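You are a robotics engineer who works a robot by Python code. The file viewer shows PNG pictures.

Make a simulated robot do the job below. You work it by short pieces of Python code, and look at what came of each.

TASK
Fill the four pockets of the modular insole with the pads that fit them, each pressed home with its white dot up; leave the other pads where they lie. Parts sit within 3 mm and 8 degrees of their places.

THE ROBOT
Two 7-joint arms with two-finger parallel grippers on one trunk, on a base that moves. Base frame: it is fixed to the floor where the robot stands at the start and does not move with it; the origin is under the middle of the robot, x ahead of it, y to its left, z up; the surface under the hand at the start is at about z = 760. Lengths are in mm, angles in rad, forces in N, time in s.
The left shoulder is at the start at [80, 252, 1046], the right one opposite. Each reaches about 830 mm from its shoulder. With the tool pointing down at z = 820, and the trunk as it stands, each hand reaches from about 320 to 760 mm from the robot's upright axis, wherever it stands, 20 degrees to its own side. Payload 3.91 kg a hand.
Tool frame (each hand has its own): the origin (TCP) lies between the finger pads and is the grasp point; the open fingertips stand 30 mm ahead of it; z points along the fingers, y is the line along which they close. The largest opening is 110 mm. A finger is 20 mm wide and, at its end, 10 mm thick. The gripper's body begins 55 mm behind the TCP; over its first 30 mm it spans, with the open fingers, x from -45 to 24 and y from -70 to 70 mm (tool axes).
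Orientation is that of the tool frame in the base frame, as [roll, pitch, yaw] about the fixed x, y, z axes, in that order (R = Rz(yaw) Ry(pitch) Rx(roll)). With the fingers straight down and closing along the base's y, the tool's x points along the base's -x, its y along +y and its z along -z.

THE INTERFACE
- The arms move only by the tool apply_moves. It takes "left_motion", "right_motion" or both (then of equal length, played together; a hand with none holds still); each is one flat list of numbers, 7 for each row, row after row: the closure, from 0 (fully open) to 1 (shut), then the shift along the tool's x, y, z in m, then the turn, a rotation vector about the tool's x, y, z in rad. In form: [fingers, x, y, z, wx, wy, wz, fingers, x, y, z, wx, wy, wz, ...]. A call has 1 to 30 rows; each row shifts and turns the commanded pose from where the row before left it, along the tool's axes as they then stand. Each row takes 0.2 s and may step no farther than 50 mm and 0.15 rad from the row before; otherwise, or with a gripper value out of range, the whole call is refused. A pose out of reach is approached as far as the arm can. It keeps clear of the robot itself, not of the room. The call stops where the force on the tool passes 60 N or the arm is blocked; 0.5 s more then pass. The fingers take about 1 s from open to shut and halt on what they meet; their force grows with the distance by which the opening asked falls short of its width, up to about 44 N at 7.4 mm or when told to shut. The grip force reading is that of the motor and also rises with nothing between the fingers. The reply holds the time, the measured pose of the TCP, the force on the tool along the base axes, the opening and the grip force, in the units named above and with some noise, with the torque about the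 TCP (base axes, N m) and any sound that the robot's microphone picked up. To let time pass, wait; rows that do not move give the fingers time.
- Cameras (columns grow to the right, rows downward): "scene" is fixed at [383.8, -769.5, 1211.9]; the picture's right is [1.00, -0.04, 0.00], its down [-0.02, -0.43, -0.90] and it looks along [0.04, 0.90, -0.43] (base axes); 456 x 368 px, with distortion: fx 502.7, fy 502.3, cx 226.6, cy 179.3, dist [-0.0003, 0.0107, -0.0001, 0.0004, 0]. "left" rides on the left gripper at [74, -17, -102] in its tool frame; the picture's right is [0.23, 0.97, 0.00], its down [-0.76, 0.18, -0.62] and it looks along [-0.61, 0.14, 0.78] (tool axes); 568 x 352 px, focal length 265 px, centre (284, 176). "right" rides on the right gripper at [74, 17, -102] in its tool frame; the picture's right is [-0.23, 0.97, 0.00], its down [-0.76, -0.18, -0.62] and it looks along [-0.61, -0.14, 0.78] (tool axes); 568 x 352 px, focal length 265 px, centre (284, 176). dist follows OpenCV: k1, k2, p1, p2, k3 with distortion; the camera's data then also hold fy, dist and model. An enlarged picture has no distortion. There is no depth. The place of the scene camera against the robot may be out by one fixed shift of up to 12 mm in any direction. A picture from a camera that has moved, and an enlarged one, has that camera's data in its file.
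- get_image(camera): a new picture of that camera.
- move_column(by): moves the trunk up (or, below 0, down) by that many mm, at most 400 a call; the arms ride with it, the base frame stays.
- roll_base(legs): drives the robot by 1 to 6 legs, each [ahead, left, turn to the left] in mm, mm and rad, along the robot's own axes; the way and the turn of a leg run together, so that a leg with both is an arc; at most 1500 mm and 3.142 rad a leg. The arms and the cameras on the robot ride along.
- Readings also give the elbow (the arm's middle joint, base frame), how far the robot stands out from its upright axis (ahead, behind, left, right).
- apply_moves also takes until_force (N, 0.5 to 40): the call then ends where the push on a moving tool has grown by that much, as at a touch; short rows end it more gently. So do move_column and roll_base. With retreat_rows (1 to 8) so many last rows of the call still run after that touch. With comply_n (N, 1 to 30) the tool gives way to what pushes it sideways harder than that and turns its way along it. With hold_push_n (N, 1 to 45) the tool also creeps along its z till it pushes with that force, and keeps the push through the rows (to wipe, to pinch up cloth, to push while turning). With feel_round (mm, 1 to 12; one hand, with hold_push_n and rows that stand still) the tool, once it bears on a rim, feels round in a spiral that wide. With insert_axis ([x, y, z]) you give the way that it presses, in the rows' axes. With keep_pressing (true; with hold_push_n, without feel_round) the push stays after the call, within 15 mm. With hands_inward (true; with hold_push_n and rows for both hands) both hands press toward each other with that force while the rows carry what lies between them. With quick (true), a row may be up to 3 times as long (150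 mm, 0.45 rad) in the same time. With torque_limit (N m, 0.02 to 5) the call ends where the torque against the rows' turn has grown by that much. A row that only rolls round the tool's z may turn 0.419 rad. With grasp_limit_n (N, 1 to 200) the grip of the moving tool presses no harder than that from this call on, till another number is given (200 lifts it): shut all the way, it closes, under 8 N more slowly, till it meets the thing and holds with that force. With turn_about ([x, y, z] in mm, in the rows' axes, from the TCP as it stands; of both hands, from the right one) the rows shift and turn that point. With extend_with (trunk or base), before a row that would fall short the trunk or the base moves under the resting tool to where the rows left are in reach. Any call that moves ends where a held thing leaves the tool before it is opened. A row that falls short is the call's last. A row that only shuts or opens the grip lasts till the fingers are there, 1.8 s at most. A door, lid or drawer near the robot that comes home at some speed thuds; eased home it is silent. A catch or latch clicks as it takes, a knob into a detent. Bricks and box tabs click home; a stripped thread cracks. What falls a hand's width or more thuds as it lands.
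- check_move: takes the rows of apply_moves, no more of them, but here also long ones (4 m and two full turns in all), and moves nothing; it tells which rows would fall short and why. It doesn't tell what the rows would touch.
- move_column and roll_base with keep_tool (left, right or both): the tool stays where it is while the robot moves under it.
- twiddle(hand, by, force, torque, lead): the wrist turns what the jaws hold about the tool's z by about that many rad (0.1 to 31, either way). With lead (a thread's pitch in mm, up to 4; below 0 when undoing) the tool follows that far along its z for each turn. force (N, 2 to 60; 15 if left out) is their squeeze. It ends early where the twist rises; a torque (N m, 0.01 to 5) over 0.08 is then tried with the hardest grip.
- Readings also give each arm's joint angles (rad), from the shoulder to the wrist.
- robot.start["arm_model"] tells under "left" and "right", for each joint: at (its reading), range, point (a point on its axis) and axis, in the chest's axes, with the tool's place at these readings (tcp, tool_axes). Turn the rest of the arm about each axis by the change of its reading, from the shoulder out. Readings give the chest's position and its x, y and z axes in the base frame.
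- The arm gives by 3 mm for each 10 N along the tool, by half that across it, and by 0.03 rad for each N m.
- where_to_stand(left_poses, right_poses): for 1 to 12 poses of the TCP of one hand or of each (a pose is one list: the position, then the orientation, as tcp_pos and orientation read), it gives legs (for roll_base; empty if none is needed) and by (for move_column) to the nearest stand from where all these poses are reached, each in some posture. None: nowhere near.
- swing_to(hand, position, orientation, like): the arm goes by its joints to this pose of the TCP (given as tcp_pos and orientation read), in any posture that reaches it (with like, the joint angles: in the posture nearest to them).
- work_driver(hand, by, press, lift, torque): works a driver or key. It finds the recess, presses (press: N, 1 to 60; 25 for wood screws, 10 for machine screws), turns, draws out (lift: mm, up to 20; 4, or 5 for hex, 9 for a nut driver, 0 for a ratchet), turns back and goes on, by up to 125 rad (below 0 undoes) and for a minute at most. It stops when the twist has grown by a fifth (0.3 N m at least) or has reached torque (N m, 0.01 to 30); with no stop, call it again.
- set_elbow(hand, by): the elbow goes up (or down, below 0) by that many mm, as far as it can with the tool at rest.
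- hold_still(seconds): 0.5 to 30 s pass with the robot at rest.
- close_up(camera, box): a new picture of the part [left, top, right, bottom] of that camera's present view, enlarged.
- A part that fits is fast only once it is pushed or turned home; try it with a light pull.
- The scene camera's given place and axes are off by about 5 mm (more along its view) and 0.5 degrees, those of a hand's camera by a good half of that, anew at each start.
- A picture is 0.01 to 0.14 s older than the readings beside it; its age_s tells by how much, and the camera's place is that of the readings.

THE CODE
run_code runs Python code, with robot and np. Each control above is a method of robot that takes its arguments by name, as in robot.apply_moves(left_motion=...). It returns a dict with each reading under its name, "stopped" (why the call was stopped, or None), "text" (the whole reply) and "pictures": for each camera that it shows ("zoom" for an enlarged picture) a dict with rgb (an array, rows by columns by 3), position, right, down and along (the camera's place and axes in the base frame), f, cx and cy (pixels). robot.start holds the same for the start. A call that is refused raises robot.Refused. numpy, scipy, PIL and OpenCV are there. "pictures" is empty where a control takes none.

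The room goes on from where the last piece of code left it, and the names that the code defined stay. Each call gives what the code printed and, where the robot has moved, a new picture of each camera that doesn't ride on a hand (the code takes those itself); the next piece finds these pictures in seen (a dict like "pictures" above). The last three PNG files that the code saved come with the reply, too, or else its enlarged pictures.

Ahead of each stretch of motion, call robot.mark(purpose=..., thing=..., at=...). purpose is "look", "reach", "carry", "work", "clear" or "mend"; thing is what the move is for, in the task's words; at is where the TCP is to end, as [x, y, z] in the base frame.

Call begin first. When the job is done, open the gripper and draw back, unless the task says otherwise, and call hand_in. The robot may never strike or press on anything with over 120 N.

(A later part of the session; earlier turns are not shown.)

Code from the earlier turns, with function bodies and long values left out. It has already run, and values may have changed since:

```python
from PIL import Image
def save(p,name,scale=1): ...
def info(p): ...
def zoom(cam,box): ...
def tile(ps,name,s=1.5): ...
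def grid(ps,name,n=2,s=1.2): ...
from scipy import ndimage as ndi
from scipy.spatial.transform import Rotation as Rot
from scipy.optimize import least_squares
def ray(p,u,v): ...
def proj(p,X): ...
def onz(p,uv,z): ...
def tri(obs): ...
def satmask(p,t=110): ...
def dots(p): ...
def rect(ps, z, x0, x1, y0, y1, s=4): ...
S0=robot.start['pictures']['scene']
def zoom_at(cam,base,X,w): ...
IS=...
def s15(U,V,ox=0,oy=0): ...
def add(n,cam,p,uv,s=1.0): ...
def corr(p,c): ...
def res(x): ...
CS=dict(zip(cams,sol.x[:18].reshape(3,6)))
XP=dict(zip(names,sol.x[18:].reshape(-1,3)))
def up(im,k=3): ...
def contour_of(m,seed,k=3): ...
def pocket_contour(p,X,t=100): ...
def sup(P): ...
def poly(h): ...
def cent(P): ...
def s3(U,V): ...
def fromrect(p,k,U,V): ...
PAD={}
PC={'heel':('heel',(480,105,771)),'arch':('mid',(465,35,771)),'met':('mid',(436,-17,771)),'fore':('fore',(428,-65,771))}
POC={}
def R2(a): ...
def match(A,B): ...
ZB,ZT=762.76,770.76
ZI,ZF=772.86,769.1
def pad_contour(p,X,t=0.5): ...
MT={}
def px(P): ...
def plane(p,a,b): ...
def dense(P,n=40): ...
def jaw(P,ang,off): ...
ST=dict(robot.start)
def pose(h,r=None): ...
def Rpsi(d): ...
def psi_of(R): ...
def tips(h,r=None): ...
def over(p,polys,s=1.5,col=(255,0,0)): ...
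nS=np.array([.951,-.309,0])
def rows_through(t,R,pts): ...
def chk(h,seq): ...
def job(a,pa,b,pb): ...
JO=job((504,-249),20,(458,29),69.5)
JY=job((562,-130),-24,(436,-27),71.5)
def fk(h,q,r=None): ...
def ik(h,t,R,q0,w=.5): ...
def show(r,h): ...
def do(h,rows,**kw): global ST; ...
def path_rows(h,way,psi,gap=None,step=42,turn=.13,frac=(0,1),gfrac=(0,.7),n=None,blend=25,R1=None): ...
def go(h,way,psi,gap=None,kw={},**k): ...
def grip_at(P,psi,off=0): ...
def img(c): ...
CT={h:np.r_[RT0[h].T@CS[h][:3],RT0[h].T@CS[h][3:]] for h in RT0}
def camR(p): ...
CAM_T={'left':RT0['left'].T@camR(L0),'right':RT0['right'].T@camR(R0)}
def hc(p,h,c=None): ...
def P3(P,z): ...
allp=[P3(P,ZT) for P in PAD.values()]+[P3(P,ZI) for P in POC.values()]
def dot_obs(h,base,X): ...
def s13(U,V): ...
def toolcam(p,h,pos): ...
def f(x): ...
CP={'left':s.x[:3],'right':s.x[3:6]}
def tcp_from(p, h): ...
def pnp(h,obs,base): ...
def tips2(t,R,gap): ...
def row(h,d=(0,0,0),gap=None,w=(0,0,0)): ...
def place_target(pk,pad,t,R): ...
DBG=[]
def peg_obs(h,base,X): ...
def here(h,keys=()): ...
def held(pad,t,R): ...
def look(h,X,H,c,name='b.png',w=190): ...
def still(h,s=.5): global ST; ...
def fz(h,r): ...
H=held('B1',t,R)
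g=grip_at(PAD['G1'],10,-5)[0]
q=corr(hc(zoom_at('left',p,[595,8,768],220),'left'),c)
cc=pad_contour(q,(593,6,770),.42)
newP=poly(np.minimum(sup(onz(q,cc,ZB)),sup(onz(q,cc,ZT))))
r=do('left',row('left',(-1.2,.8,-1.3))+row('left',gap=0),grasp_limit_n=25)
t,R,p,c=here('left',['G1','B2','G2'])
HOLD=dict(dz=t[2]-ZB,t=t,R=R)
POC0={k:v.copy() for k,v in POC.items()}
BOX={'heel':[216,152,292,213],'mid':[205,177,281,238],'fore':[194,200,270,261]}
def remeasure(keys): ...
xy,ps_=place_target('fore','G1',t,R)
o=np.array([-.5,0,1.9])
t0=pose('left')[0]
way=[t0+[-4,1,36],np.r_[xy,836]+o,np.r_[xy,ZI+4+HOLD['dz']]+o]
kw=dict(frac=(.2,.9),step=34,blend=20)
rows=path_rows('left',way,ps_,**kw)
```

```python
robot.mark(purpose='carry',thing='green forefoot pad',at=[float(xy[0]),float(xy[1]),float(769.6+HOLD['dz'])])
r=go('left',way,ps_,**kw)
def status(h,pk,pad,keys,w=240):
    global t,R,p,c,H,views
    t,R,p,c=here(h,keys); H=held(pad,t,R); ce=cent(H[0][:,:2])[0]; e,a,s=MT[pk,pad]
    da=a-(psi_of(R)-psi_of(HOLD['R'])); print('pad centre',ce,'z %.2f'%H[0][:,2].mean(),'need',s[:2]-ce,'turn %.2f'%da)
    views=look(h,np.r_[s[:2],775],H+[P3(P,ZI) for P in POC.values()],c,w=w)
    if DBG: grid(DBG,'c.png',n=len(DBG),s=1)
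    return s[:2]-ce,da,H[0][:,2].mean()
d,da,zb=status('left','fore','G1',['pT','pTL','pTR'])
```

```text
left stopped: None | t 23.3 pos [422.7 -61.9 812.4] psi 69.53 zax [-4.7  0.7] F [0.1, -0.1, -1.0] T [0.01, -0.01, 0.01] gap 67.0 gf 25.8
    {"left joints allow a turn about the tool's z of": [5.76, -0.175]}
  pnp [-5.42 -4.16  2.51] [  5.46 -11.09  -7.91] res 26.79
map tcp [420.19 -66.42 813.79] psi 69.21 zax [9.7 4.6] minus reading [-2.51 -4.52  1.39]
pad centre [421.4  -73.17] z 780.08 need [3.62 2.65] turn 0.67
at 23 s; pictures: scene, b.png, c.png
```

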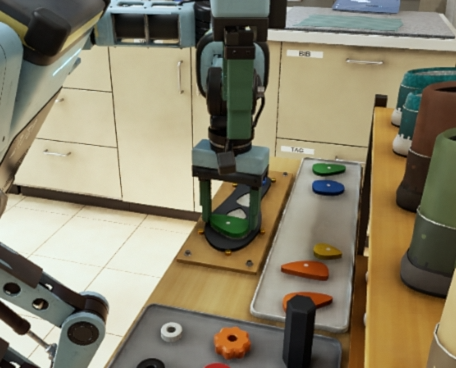

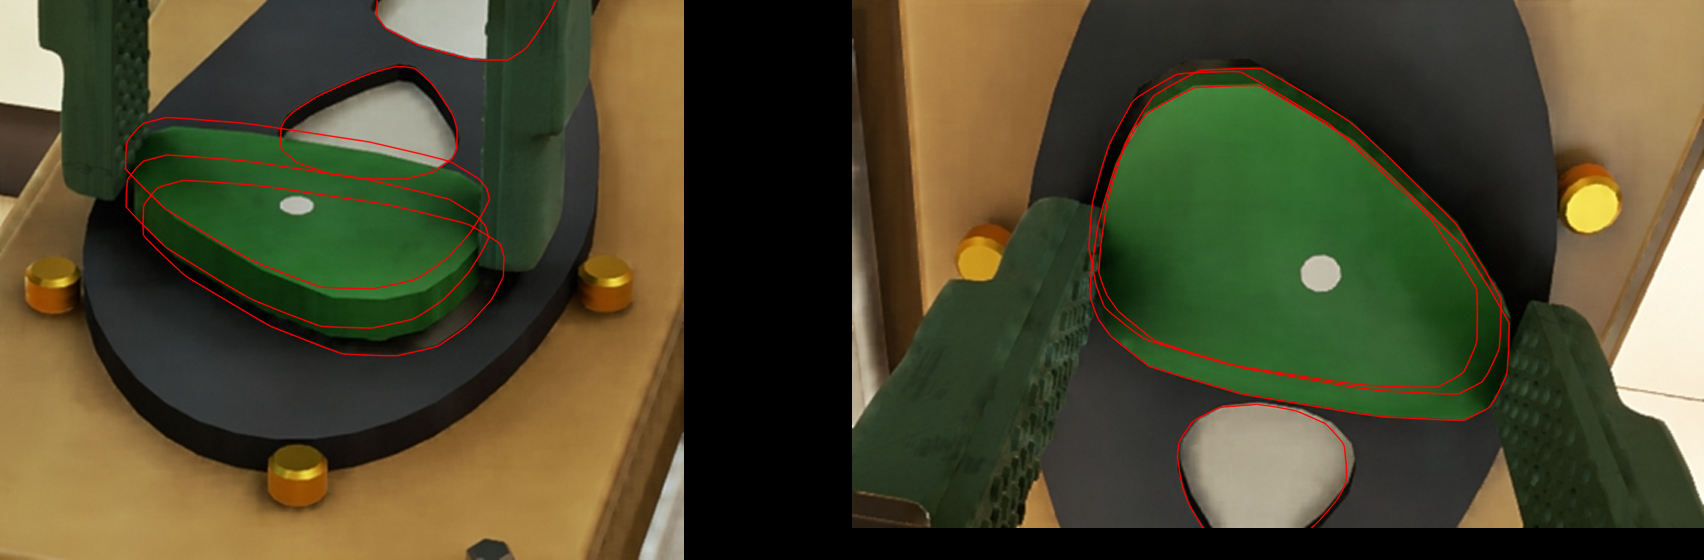

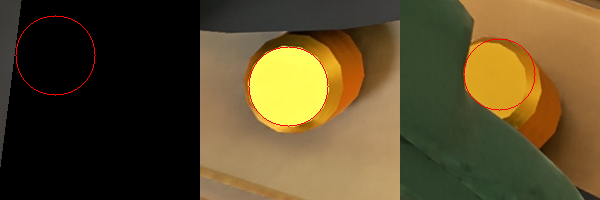

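```python
def dot_px(q,X,t=.33):
    im=np.clip(up(q['rgb']),0,255); mx=im.max(2);mn=im.min(2); s=(mx-mn)/(mx+1); m=(s<t)&(mx>110)
    lab,n=ndi.label(m); uv=proj(q,X); best=None
    for i,sl in enumerate(ndi.find_objects(lab)):
        k=lab[sl]==i+1
        if 500<k.sum()<40000:
            cy,cx=ndi.center_of_mass(k); ce=(np.array([cx+sl[1].start,cy+sl[0].start])+.5)/3-.5; d=np.linalg.norm(ce-uv)
            if best is None or d<best[0]: best=(d,ce)
    assert best[0]<45
    return best[1]
def here2(h,pad,pegs=(),pockets=(),scene_dot=True):
    p=img(h); DBG.clear(); obs=[(*(peg_obs if k[0]=='p' else dot_obs)(h,p,XP[k]),XP[k]) for k in pegs]; pk=[]
    for k in pockets:
        X=np.r_[cent(POC[k])[0],771]; q=zoom_at(h,hc(p,h),X,200); pk.append((q,pocket_contour(hc(q,h),X,105),sup(POC[k])))
    dt=HOLD['R'].T@(XP[pad]-HOLD['t']); t,R=tcp_from(hc(p,h),h)
    qd=hc(zoom_at(h,hc(p,h),t+R@dt,95),h); uvd=dot_px(qd,t+R@dt); print('  dot shift in hand',R.T@(onz(qd,uvd,(t+R@dt)[2])[0]-(t+R@dt)))
    if scene_dot: qs=corr(zoom_at('scene',S0,t+R@dt,76),CS['scene']); uvs=dot_px(qs,t+R@dt)
    def f(c):
        r=[(proj(corr(hc(q,h),c),X)-uv)/1.5 for q,uv,X in obs]
        for q,cc,hh in pk:
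            qq=corr(hc(q,h),c); d=np.maximum(sup(onz(qq,cc,ZI)),sup(onz(qq,cc,ZF)))-hh; r.append((d-d.mean())[::15]/.25)
        if scene_dot: t,R=tcp_from(corr(hc(p,h),c),h); r.append((proj(qs,t+R@dt)-uvs)/.5)
        return np.r_[np.concatenate(r),c[:3]/1.5,(c[3:]-CB[h])/.0015]
    s=least_squares(f,np.zeros(6),x_scale=[1,1,1,.001,.001,.001]); c=s.x; print('  pnp',c[:3],c[3:]*1000,'res',np.round(s.fun[:-6],1))
    t,R=tcp_from(corr(hc(p,h),c),h)
    print('map tcp',t,'psi %.2f'%psi_of(R),'zax',np.round(R[:2,2]*1000,1),'minus reading',t-pose(h)[0]); return t,R,corr(hc(p,h),c),c
CB={'left':np.array([.0005,-.0005,-.002]),'right':np.zeros(3)}
def status(h,pk,pad,w=240,**k):
    global t,R,p,c,H,views
    t,R,p,c=here2(h,pad,**k); H=held(pad,t,R); ce=cent(H[0][:,:2])[0]; e,a,s=MT[pk,pad]
    da=a-(psi_of(R)-psi_of(HOLD['R'])); print('pad centre',ce,'z %.2f'%H[0][:,2].mean(),'need',s[:2]-ce,'turn %.2f'%da)
    views=look(h,np.r_[s[:2],775],H+[P3(P,ZI) for P in POC.values()],c,w=w)
    if DBG: grid(DBG,'c.png',n=len(DBG),s=1)
    return s[:2]-ce,da,H[0][:,2].mean()
d,da,zb=status('left','fore','G1',pegs=['pTL'],pockets=['met'])
```

```text
dot shift in hand [0.01 0.01 0.  ]
  pnp [-1.66 -1.26 -0.7 ] [ 3.02 -1.4  -1.46] res [ 1.4 -1.3  0.4  0.6 -4.  -0.5  0.8  0.1  0.9  0.1  0.6  0.4  0.7  0.   0.  -2.4]
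map tcp [422.44 -63.71 810.31] psi 69.58 zax [-0.   2.2] minus reading [-0.26 -1.81 -2.09]
pad centre [423.38 -70.53] z 776.58 need [1.65 0.02] turn 0.30
at 23 s; pictures: b.png, c.png
```

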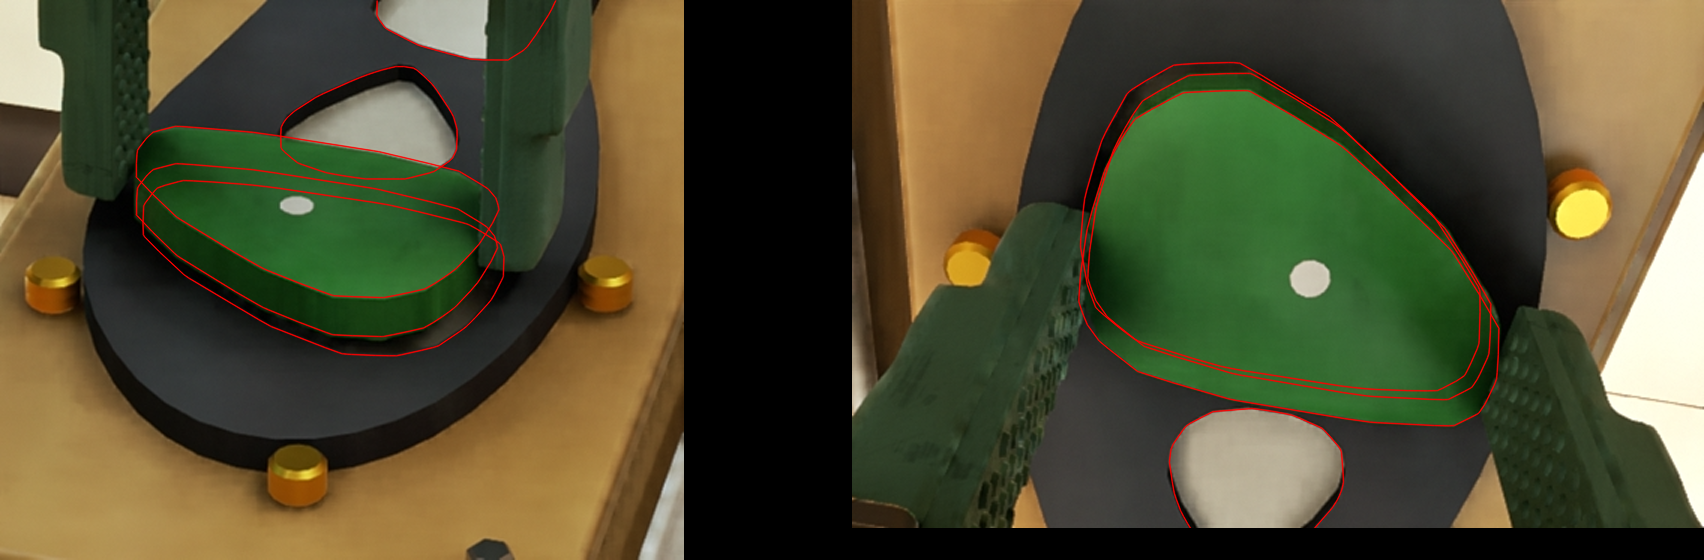

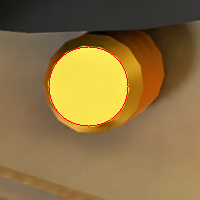

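```python
robot.mark(purpose='work',thing='green forefoot pad',at=[float(xy[0]),float(xy[1]),float(769.6+HOLD['dz'])])
r=do('left',row('left',(d[0],d[1],-1.0),w=(0,0,np.radians(da)))+row('left',(0,0,-1.0))+row('left',(0,0,-1.5))*8,until_force=12)
d,da,zb=status('left','fore','G1',pegs=['pTL'],pockets=['met'])
```

```text
left stopped: stopped in row 10 (left hand): the force on the tool changed by as much as was asked; the commanded pose now lies on the row's line, as far along as the tool got | t 25.7 pos [423.5 -63.  805.6] psi 69.99 zax [1.2 1.7] F [0.0, -0.4, -0.2] T [-0.04, -0.02, 0.03] gap 67.0 gf 25.6
    {"left joints allow a turn about the tool's z of": [5.76, -0.175], 'heard': 'snap', 'stopped in row 10 (left hand)': "the force on the tool changed by as much as was asked; the commanded pose now lies on the row's line, as far along as the tool got"}
  dot shift in hand [-0.07  0.03 -0.  ]
  pnp [-0.23 -1.33 -1.83] [ 1.75 -0.98 -0.89] res [ 1.4 -1.4 -2.7  0.4 -1.8  1.5  0.1 -3.2  0.4  0.1  1.1  1.4  1.5 -0.4 -0.9 -2.5]
map tcp [424.31 -64.07 804.29] psi 70.09 zax [2.  0.6] minus reading [ 0.81 -1.07 -1.31]
pad centre [425.37 -70.94] z 770.59 need [-0.34  0.43] turn -0.21
at 26 s; pictures: scene, b.png, c.png
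```

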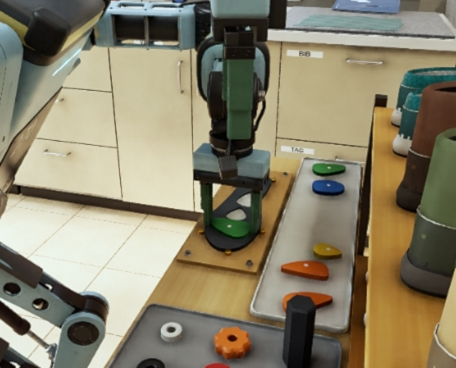

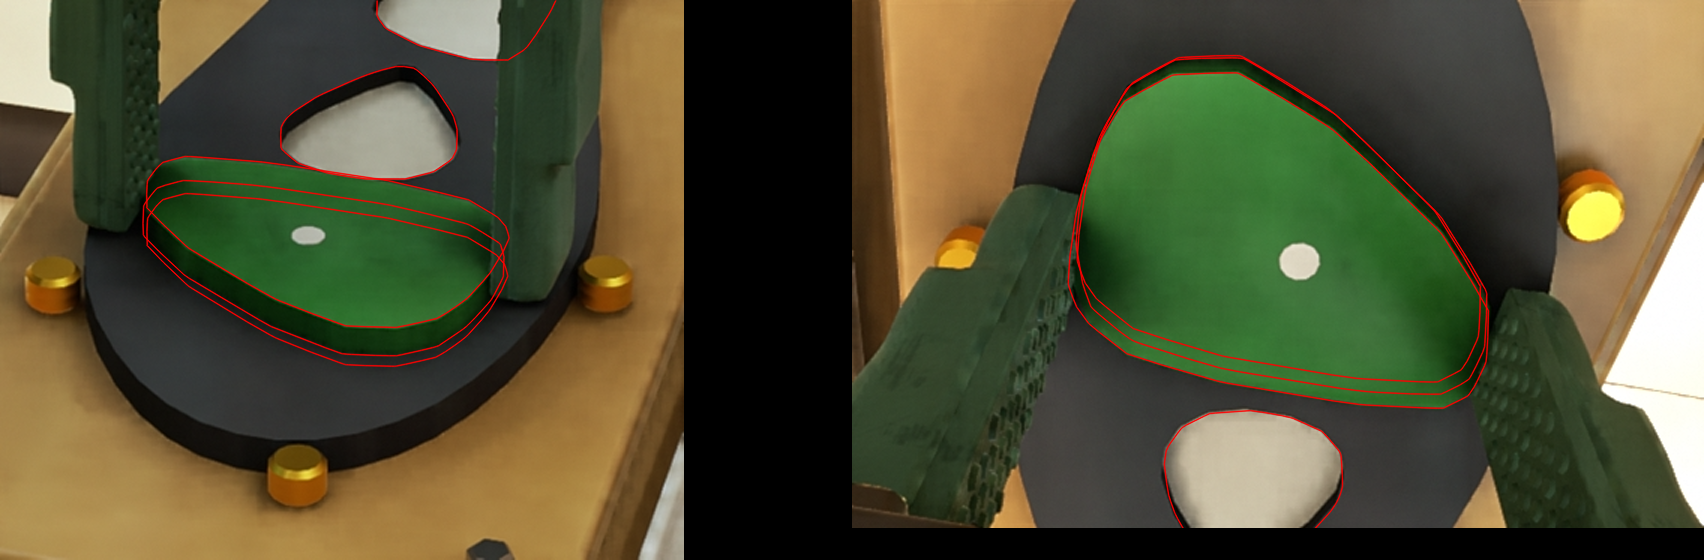

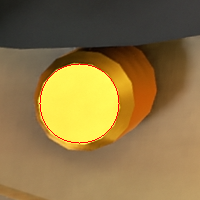

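```python
qa=corr(zoom('scene',BOX['fore']),CS['scene']); qb=corr(IS['fore'],CS['scene'])
a_=qa['rgb'].astype(float); b_=qb['rgb'].astype(float)
grid([qa['rgb'],(a_*.5+b_*.5)],'a.png',s=1.8)
for u in(120,160,250,290):
    print(u,[ (np.where(im[280:360,u].mean(1)<45)[0].max()+280) for im in(a_,b_)])
print(np.round(a_[205:250,250:256].mean(1)).astype(int).T)
print(np.round(b_[205:250,250:256].mean(1)).astype(int).T)
```

```text
120 [np.int64(296), np.int64(294)]
160 [np.int64(313), np.int64(312)]
250 [np.int64(312), np.int64(311)]
290 [np.int64(297), np.int64(296)]
[[ 46  46  46  47  49  48  48  47  48  49  49  49  49  50  51  54  44  17  12  16  17  17  16  16  16  15  14  15  15  16  15  13  12  14  22  29
   32  33  34  36  38  39  39  41  42]
 [108 109 109 111 114 114 113 113 115 115 115 115 115 115 116 116  98  61  49  51  52  53  52  51  50  49  48  48  48  48  46  43  39  35  35  36
   34  35  35  38  40  41  42  43  44]
 [ 44  45  45  46  48  48  47  47  48  48  48  49  49  49  50  53  43  16  10  14  14  15  15  14  14  13  12  13  13  14  13  11  11  13  20  28
   31  32  33  36  38  39  39  40  42]]
[[183 183 184 184 184 183 184 184 183 183 184 183 183 183 183 184 183 183 183 183 184 184 184 184 184 185 186 186 185 185 183 184 188 154  80  54
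   61  60  59  59  59  59  60  60  60]
 [184 184 184 184 184 184 184 184 184 184 184 184 183 184 184 184 184 184 184 184 184 185 185 184 185 185 185 186 186 186 183 184 188 154  80  56
   63  63  62  61  61  60  61  62  62]
 [167 167 167 168 168 168 168 168 167 167 167 167 167 168 167 168 168 168 168 168 168 169 169 169 169 169 170 170 170 170 167 168 172 142  73  53
   62  62  62  61  62  61  62  61  61]]
at 26 s; pictures: a.png
```

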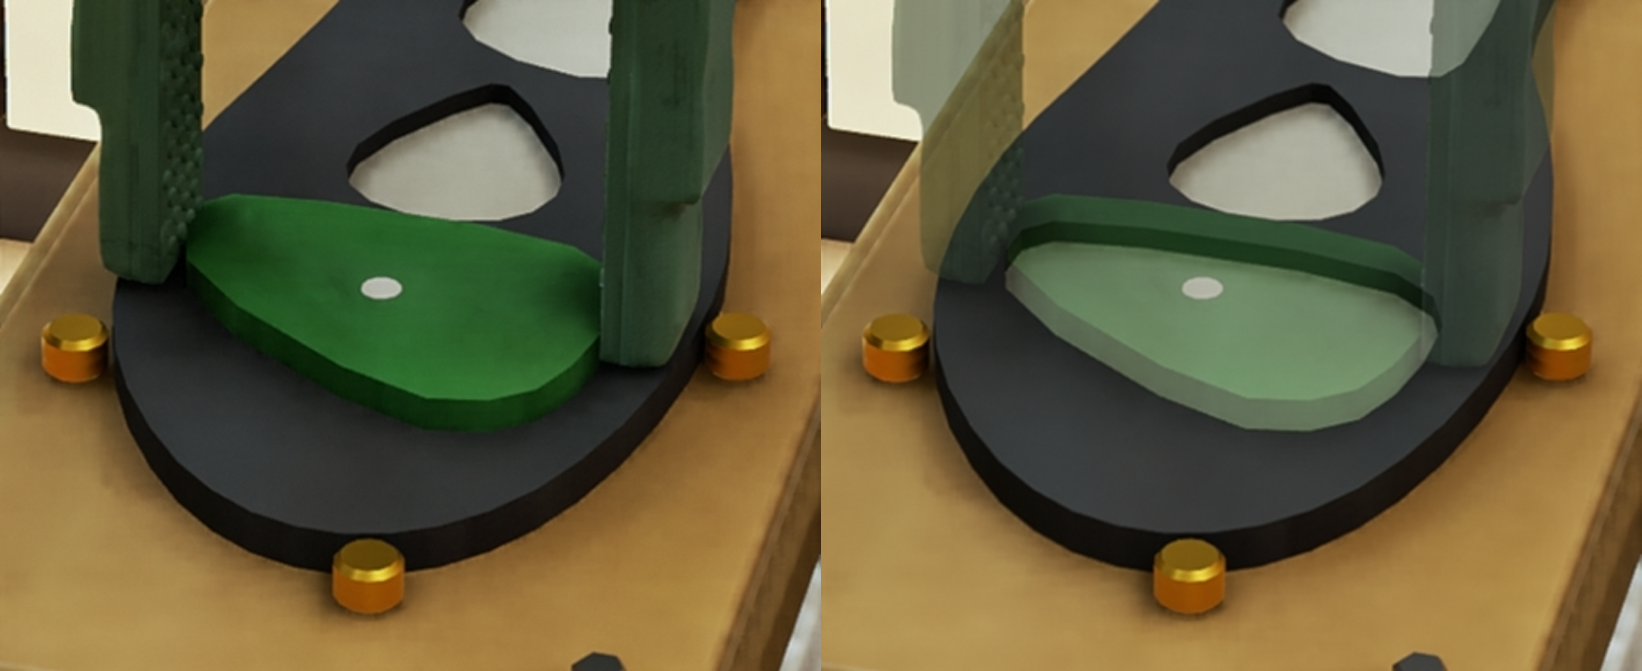

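```python
r=do('left',row('left')*5,hold_push_n=22)
qa2=corr(zoom('scene',BOX['fore']),CS['scene']); a2=qa2['rgb'].astype(float)
print(np.round(a2[215:245,250:256].mean(1)).astype(int).T)
Xd=t+R@HOLD['R'].T@(XP['G1']-HOLD['t']); print(dot_px(qa,Xd),dot_px(qa2,Xd))
qh=corr(zoom('scene',BOX['heel']),CS['scene'])
grid([qa2,qh],'a.png',s=1.8)
```

```text
left stopped: None | t 26.9 pos [424.6 -64.8 805.4] psi 70.16 zax [-1.5  0.5] F [-1.6, 3.5, 23.5] T [0.13, 0.13, 0.05] gap 67.0 gf 25.7
    {'left_mean force': [-0.54, 3.01, 17.53], 'right_mean force': [0.11, -0.06, -0.12], "left joints allow a turn about the tool's z of": [5.76, -0.175]}
[[ 50  49  49  49  49  50  56  47  17  11  15  15  15  15  14  14  14  14  14  14  14  14  14  13  16  21  26  30  31  33]
 [115 116 115 116 116 116 118 102  61  48  49  49  49  49  48  48  48  48  47  47  48  46  44  42  40  36  33  32  32  34]
 [ 49  49  49  49  49  50  54  46  16   9  13  13  13  13  13  13  13  13  13  13  13  12  11  10  14  19  25  29  30  32]]
[211.5  159.56] [211.85 160.97]
at 27 s; pictures: scene, a.png
```

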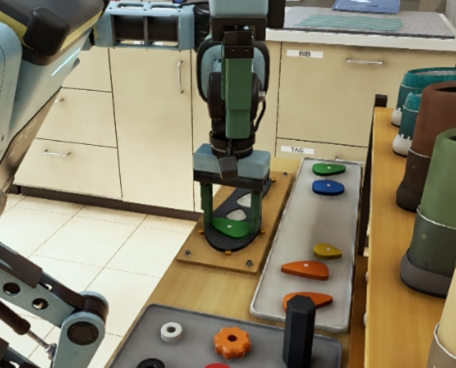

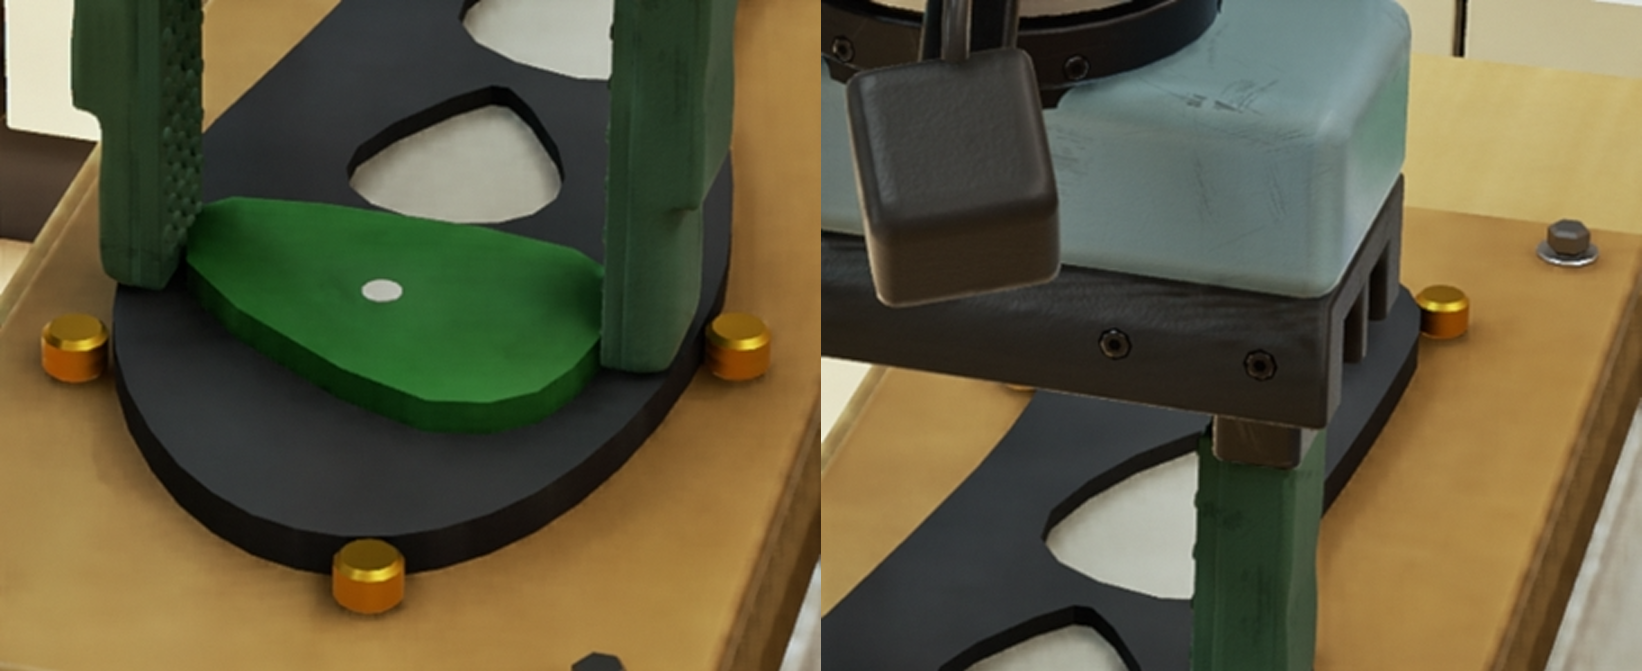

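```python
r=do('left',row('left',(0,0,3.5))*3)
qa3=corr(zoom('scene',BOX['fore']),CS['scene']); print(dot_px(qa3,Xd))
rise=(dot_px(qa2,Xd)[1]-dot_px(qa3,Xd)[1])/3.1; print('rise',rise)
if rise<1.0:
    r=do('left',row('left',(0,0,1.3-rise+max(0,fz('left',r))*.4)))
    qa3=corr(zoom('scene',BOX['fore']),CS['scene']); print('rise',(dot_px(qa2,Xd)[1]-dot_px(qa3,Xd)[1])/3.1)
print(np.round(qa3['rgb'][210:245,250:256].mean(1)).astype(int).T)
grid([qa2,qa3],'a.png',s=1.8)
```

```text
left stopped: None | t 27.9 pos [425.6 -64.6 805.7] psi 70.16 zax [-3.4  1.2] F [0.6, 0.7, 0.3] T [-0.07, 0.02, -0.01] gap 67.0 gf 25.7
    {"left joints allow a turn about the tool's z of": [5.76, -0.175]}
[211.78 158.66]
rise 0.7456887707804534
left stopped: None | t 28.4 pos [425.3 -64.8 806.8] psi 70.16 zax [-1.5  0.5] F [-0.3, 0.9, -0.6] T [-0.07, 0.04, 0.03] gap 67.0 gf 25.3
    {"left joints allow a turn about the tool's z of": [5.76, -0.175]}
rise 1.5916750621598903
[[ 50  49  49  49  50  51  55  49  21  12  16  17  17  16  16  15  16  16  17  17  16  16  16  14  16  22  28  30  34  34  36  37  38  38  38]
 [116 116 115 116 116 118 119 106  68  52  53  52  52  51  50  50  50  50  51  50  49  48  47  44  42  40  36  34  35  36  38  39  40  40  40]
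 [ 49  48  48  49  48  50  54  48  20  11  14  14  15  14  14  14  15  15  15  15  14  14  14  13  14  21  27  30  34  34  36  37  38  38  38]]
at 28 s; pictures: scene, a.png
```

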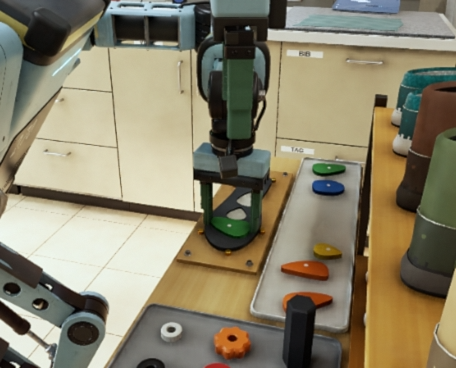

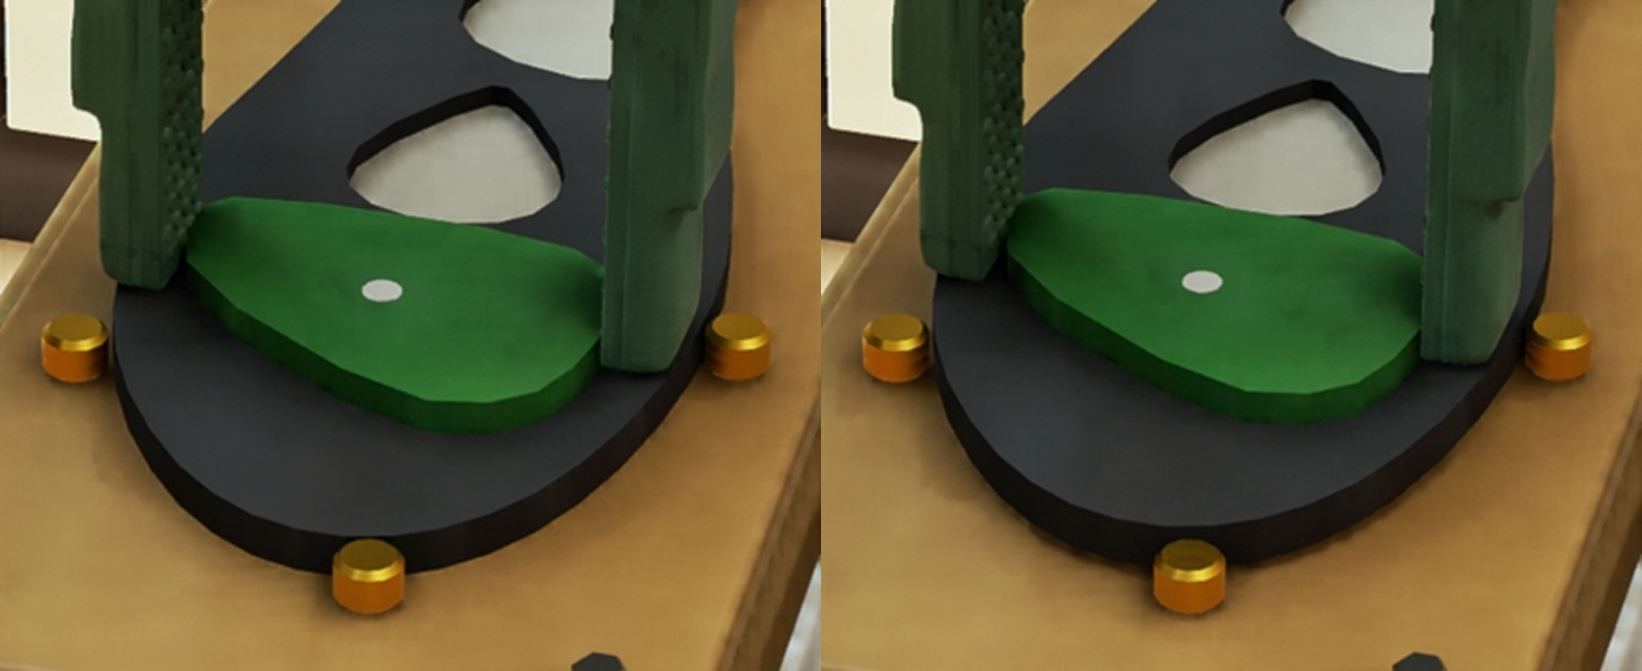

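```python
r=do('left',row('left',(0,0,-1.7)))
robot.mark(purpose='clear',thing='green forefoot pad',at=[450,290,930])
r=do('left',row('left',gap=77))
t0=pose('left')[0]; way=[t0+[0,0,70],(450,290,930)]; kw=dict(frac=(.15,1),step=46,blend=35)
rows=path_rows('left',way,30,**kw); ck=robot.check_move(left_motion=rows)['text']; print(ck)
if ck.startswith('every'): r=go('left',way,30,**kw)
remeasure(['arch','met'])
for a in(18,19,20,21,22): print(a,grip_at(PAD['O1'],a,7))
gO=grip_at(PAD['O1'],20,7)[0]
q0=np.array(ST['right_joint angles']); q1,e=ik('right',np.array([gO[0]-6,gO[1]+2,935.]),Rpsi(20),np.array([2.2,.9,-1.2,1.89,1.7,-1.6,.64])); print(q1,e)
for s in np.linspace(0,1,6):
    t_,R_,P_=fk('right',q0+(q1-q0)*s); print(t_,round((t_+30*R_[:,2])@nS),P_[3])
```

```text
left stopped: None | t 28.9 pos [424.7 -63.9 805.1] psi 70.16 zax [-0.8  2.4] F [-0.3, -0.6, -0.4] T [-0.02, -0.03, 0.0] gap 67.0 gf 25.9
    {"left joints allow a turn about the tool's z of": [5.76, -0.175]}
left stopped: None | t 29.5 pos [424.7 -63.9 804.9] psi 70.16 zax [-0.8  2.4] F [0.0, 0.4, 0.0] T [0.01, 0.01, -0.02] gap 77.3 gf 0.1
    {'left_mean force': [0.02, -0.07, -0.43], 'right_mean force': [-0.09, 0.41, 0.21], "left joints allow a turn about the tool's z of": [5.76, -0.175]}
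every row is in reach
left stopped: None | t 32.8 pos [450.5 290.3 929.6] psi 30.11 zax [ 1.4 -4.5] F [0.3, 0.0, -0.5] T [-0.03, -0.02, 0.03] gap 77.3 gf 0.0
    {"left joints allow a turn about the tool's z of": [4.538, -1.396]}
arch rms 0.08 turn 0.00 shift [ 0.36 -1.04] 0.01
met rms 0.11 turn -0.75 shift [ 0.18 -1.  ] 0.02
18 (array([ 504.63, -248.91]), np.float64(34.79934212451683), array([-1.7,  5.4]), array([-3.7, 10. ]))
19 (array([ 504.58, -248.88]), np.float64(34.76752696630213), array([-1.6,  5.5]), array([-6.2,  9.9]))
20 (array([ 504.53, -248.84]), np.float64(34.72512128257297), array([-1.7,  5.8]), array([-10. ,   9.8]))
21 (array([ 504.48, -248.84]), np.float64(34.735032429553684), array([-1.8,  6.2]), array([-9.7,  9.9]))
22 (array([ 504.44, -248.85]), np.float64(34.73436294917059), array([-2. ,  6.7]), array([-9.8,  8.4]))
[ 2.16  0.87 -1.35  1.88  1.65 -1.78  0.67] 0.00019383279901415989
[ 415.12 -276.56 1066.06] 480 [ 180.97 -477.37 1272.87]
[ 400.26 -403.67 1062.7 ] 507 [  99.99 -543.83 1209.14]
[ 393.6  -451.19 1003.53] 515 [  82.98 -579.83 1111.55]
[ 423.62 -414.17  942.75] 529 [ 135.92 -580.77 1030.76]
[ 466.63 -328.47  920.35] 541 [ 229.89 -547.82 1008.64]
[ 498.53 -246.84  935.  ] 550 [ 316.93 -487.19 1057.44]
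at 33 s; pictures: scene, c.png
```

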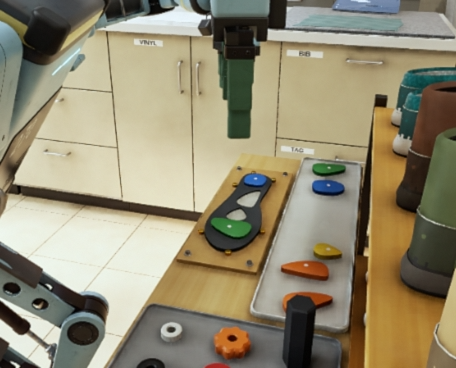

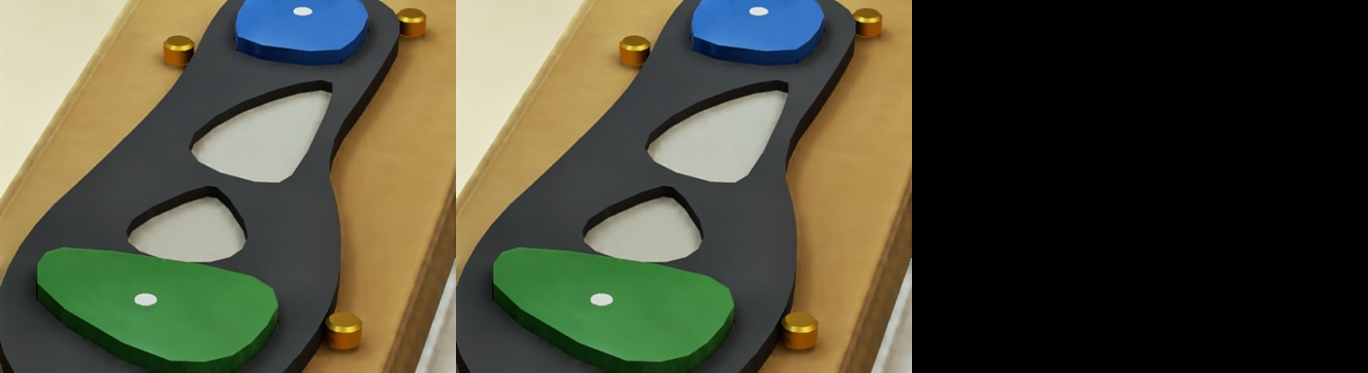

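```python
robot.mark(purpose='reach',thing='orange arch pad',at=[float(gO[0]),float(gO[1]),796.7])
q1,e=ik('right',np.array([gO[0]-6,gO[1]+2,950.]),Rpsi(20),q1)
r=robot.swing_to(hand='right',position=[float(gO[0]-6),float(gO[1]+2),950.],orientation=[float(v) for v in Rot.from_matrix(Rpsi(20)).as_euler('xyz')],like=[float(v) for v in q1])
ST={**ST,**r}; show(r,'right'); print(r['right_joint angles'],r['right_elbow'])
chk('right',JO+JY)
Rr=img('right'); Image.fromarray(over(hc(Rr,'right'),allp,2)).save('a.png')
```

```text
right stopped: None | t 37.4 pos [ 497.4 -246.8  950.4] psi 19.92 zax [ 0.2 -0.6] F [-0.2, 0.0, -0.6] T [0.0, 0.01, -0.01] gap 110.3 gf 0.1
[2.176, 0.859, -1.319, 1.868, 1.67, -1.824, 0.674] [319.1, -487.8, 1059.9]
right every row is in reach
at 37 s; pictures: scene, a.png
```

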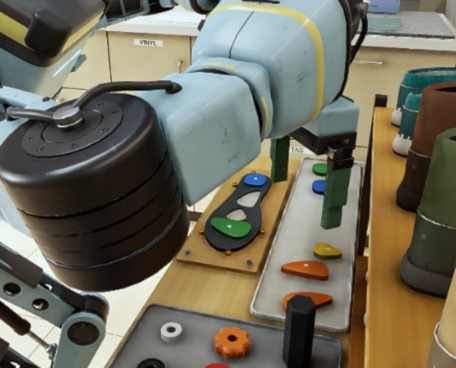

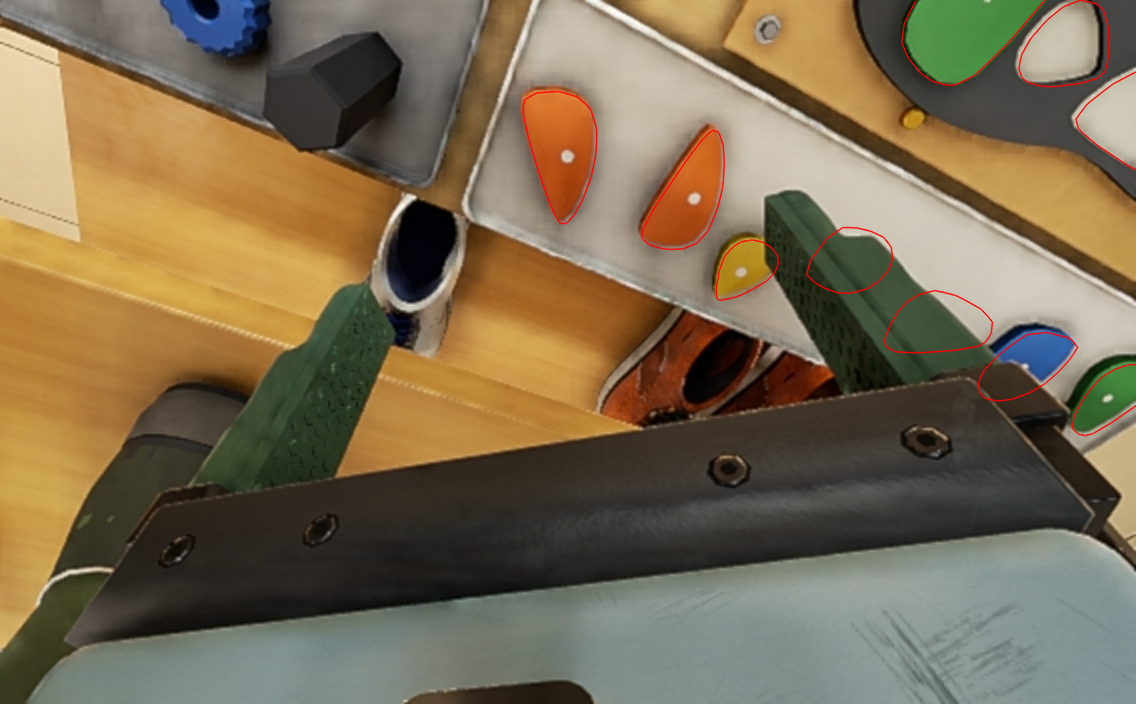

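```python
def dot_obs(h,base,X):
    p=zoom_at(h,hc(base,h),X,95); return p,dot_px(hc(p,h),X)
t,R,p,c=here('right',['O1','O2','Y','G2','pTR'])
for k in('O1','Y'):
    q=corr(hc(zoom_at('right',p,np.r_[cent(PAD[k])[0],768],135),'right'),c); cc=pad_contour(q,np.r_[cent(PAD[k])[0],770],.5)
    nP=poly(np.minimum(sup(onz(q,cc,ZB)),sup(onz(q,cc,ZT)))); print(k,match(PAD[k],nP))
for uv in((10,127),(130,165),(290,210),(10,112),(130,166)): X=onz(p,uv,880)[0]; print(uv,X@nS)
Image.fromarray(over(p,allp+[np.array([[529.24,-421.07,880],[631.6,-104.7,880]])],2)).save('a.png')
```

```text
pnp [0.15 0.12 0.02] [ 1.74 -2.04  0.22] res 1.19
map tcp [ 498.4  -247.92  949.37] psi 19.82 zax [-1.  2.] minus reading [ 1.   -1.12 -1.03]
O1 (np.float64(0.057692580380731266), np.float64(0.0), array([ 511.87, -248.77,    0.01]))
Y (np.float64(0.7419645544738113), np.float64(-0.25), array([ 567.89, -132.45,   -0.38]))
(10, 127) 646.4911454149221
(130, 165) 646.2159127561548
(290, 210) 638.9042865670298
(10, 112) 632.8642612268748
(130, 166) 647.2671369207707
at 37 s; pictures: a.png
```

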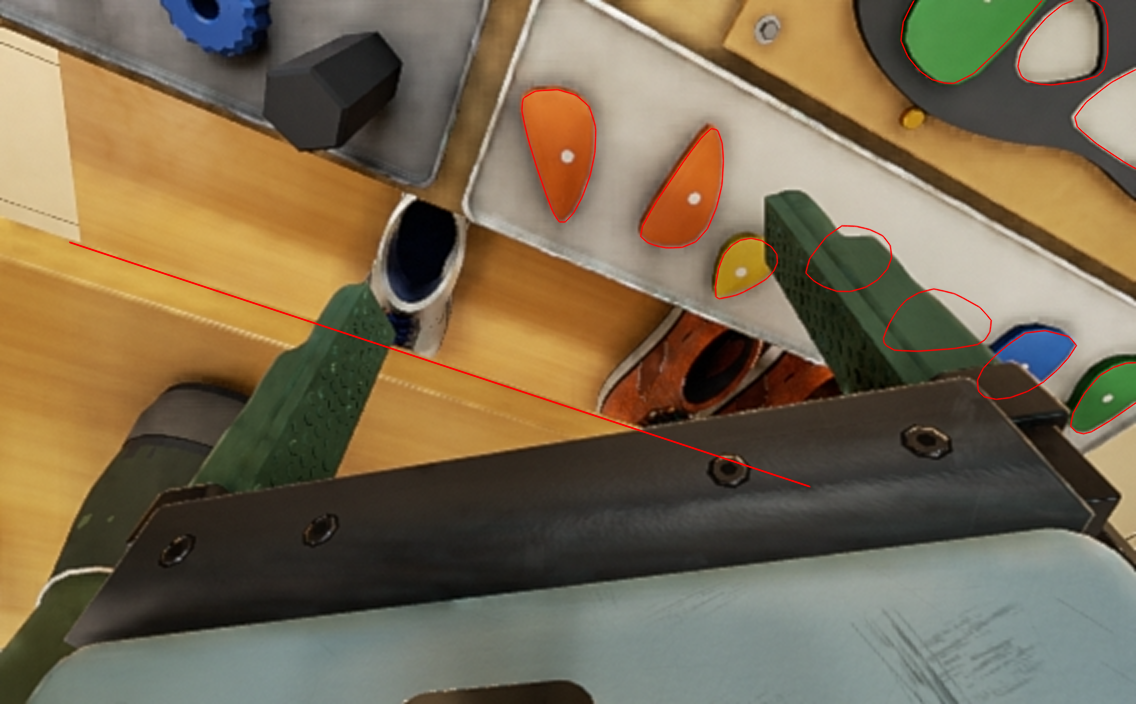

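```python
o=np.array([-.8,1.0,1.2]); CB['right']=np.array([.001,-.001,0])
r=go('right',[np.r_[gO,850]+o,np.r_[gO,797.2]+o],20,44,step=28,gfrac=(0,.6),blend=40)
t,R,p,c=here('right',['O1','O2','Y'])
look('right',[508,-249,768],allp+tips2(t,R,r['right_finger_gap']),c,w=260); Image.fromarray(over(p,allp,2)).save('a.png')
FH2={i:zoom_at('right',p,tips2(t,R,44)[i].mean(0),95) for i in(0,1)}; grid([FH2[0],FH2[1]],'c.png',s=1.3); print(gO)
```

```text
right stopped: None | t 39.5 pos [ 504.5 -248.1  798.7] psi 19.92 zax [-0.7 -0.9] F [0.1, -0.8, 0.6] T [0.0, 0.02, 0.0] gap 44.1 gf 0.1
    {"right joints allow a turn about the tool's z of": [2.269, -3.665]}
   Y not seen 
  pnp [ 0.96  0.99 -0.56] [-0.09 -0.07  0.26] res 0.14
map tcp [ 505.74 -248.71  796.91] psi 19.84 zax [-4.4 -1.9] minus reading [ 1.24 -0.61 -1.79]
[ 504.53 -248.84]
at 39 s; pictures: scene, b.png, a.png, c.png
```

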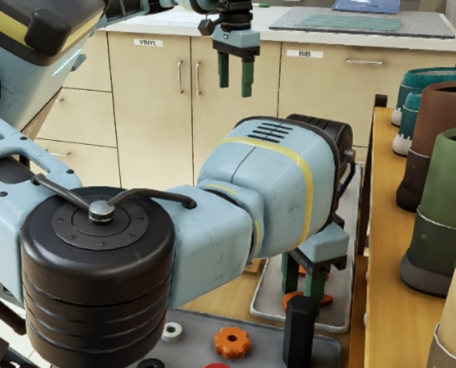

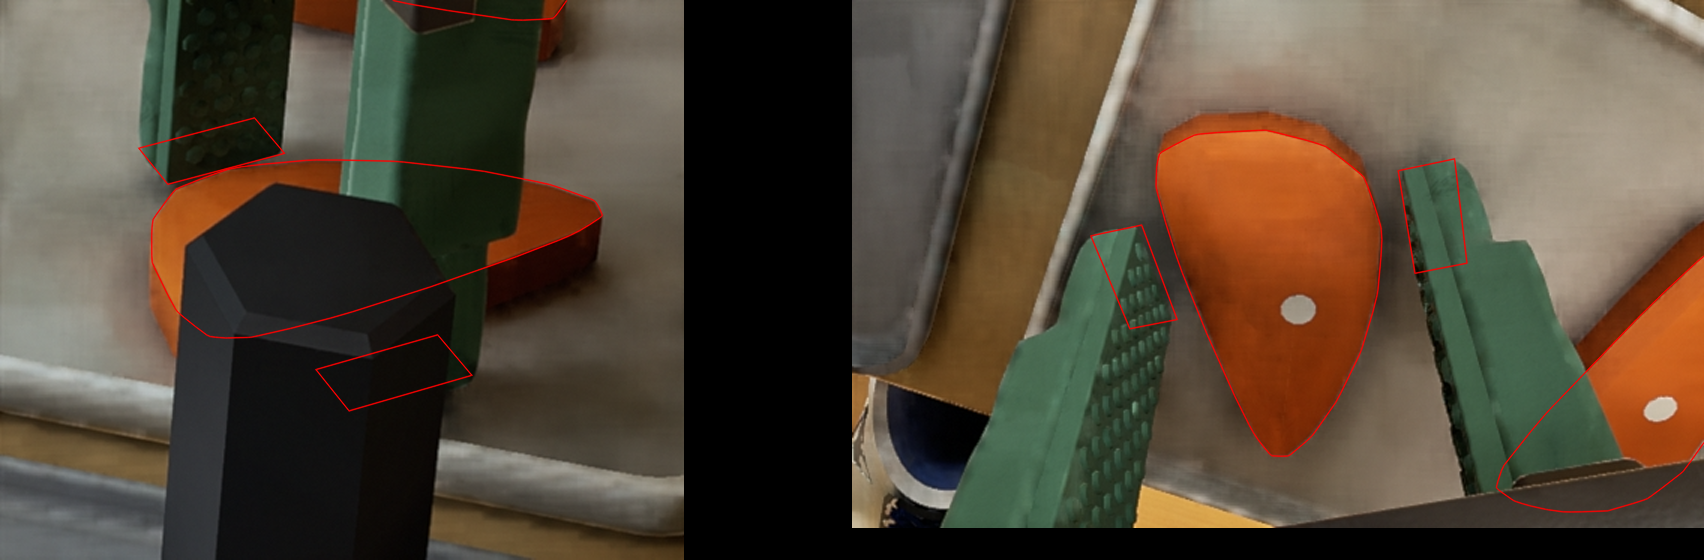

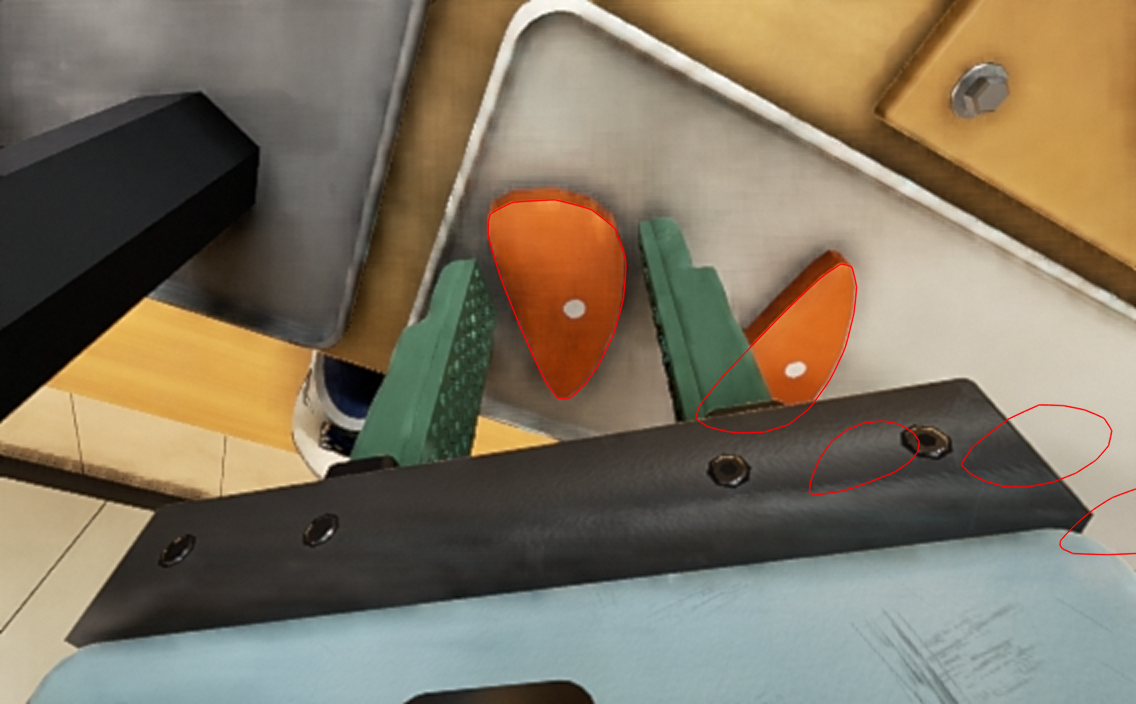

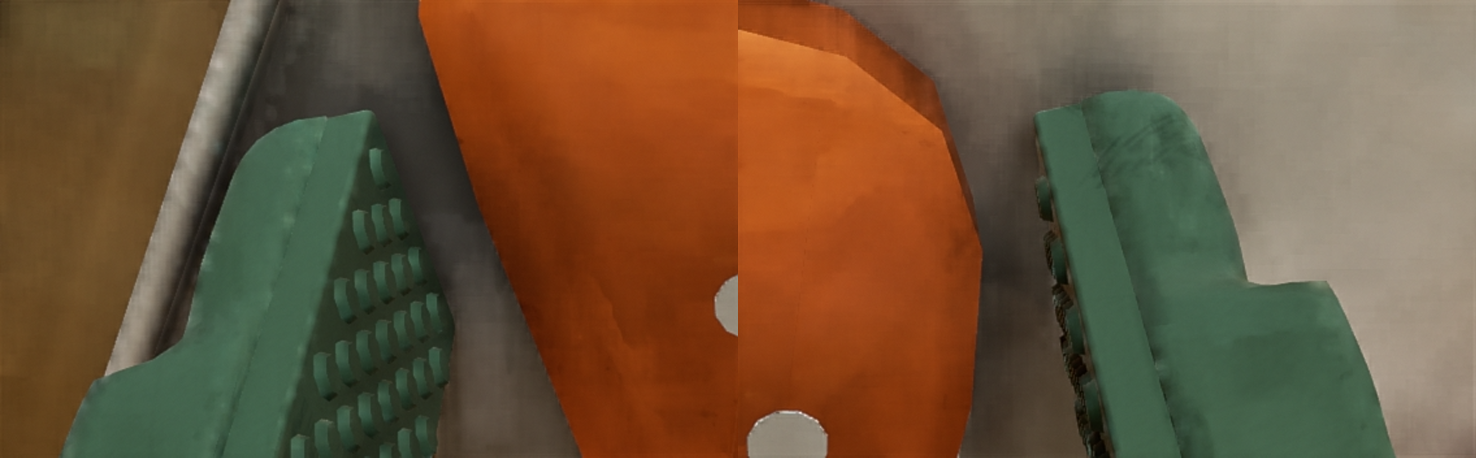

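```python
tpre,Rpre=t.copy(),R.copy()
r=do('right',row('right',gap=0),grasp_limit_n=25)
def as_at(q,h,t,R):
    q=dict(q); Rc=R@Rot.from_rotvec(CT[h][3:]).as_matrix()@CAM_T[h]; q['position']=t+R@CP[h]; q['right'],q['down'],q['along']=Rc.T; return q
def inhand(h,pad,t,R,w=230,thr=.6):
    b=as_at(img(h),h,t,R); X=np.r_[cent(PAD[pad])[0],769]; q=as_at(zoom_at(h,b,X,w),h,t,R)
    im=np.clip(up(q['rgb']),0,255); m=ndi.binary_fill_holes(ndi.binary_opening((im[...,0]-im[...,2])/(im[...,0]+5)>thr,iterations=3)); cc=contour_of(m,proj(q,X))
    nP=poly(np.minimum(sup(onz(q,cc,ZB)),sup(onz(q,cc,ZT)))); e,a,s=match(PAD[pad],nP); print('in hand: rms %.2f turn %.2f'%(e,a),s[:2]-cent(PAD[pad])[0],s[2])
    Xd=onz(q,dot_px(q,XP[pad]),XP[pad][2])[0]; print('dot',Xd-XP[pad])
    Image.fromarray(over(q,[P3(nP,ZT),P3(nP,ZB)],2)).save('a.png'); return nP,Xd
nP,Xd=inhand('right','O1',tpre,Rpre); print(match(nP,POC['arch']))
```

```text
right stopped: None | t 40.4 pos [ 504.5 -248.1  798.6] psi 19.92 zax [-0.7 -0.9] F [0.6, 0.7, -0.1] T [0.0, 0.0, -0.01] gap 32.5 gf 25.5
    {'left_mean force': [0.22, 0.15, 0.29], 'right_mean force': [-0.16, -0.13, 0.14], "right joints allow a turn about the tool's z of": [2.269, -3.665]}
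in hand: rms 0.12 turn 0.25 [ 0.47 -0.3 ] -0.060436937298144144
dot [ 0.32 -0.31  0.  ]
(np.float64(0.19039236360242598), np.float64(49.0), array([463.54,  34.34,   0.47]))
at 40 s; pictures: scene, a.png
```

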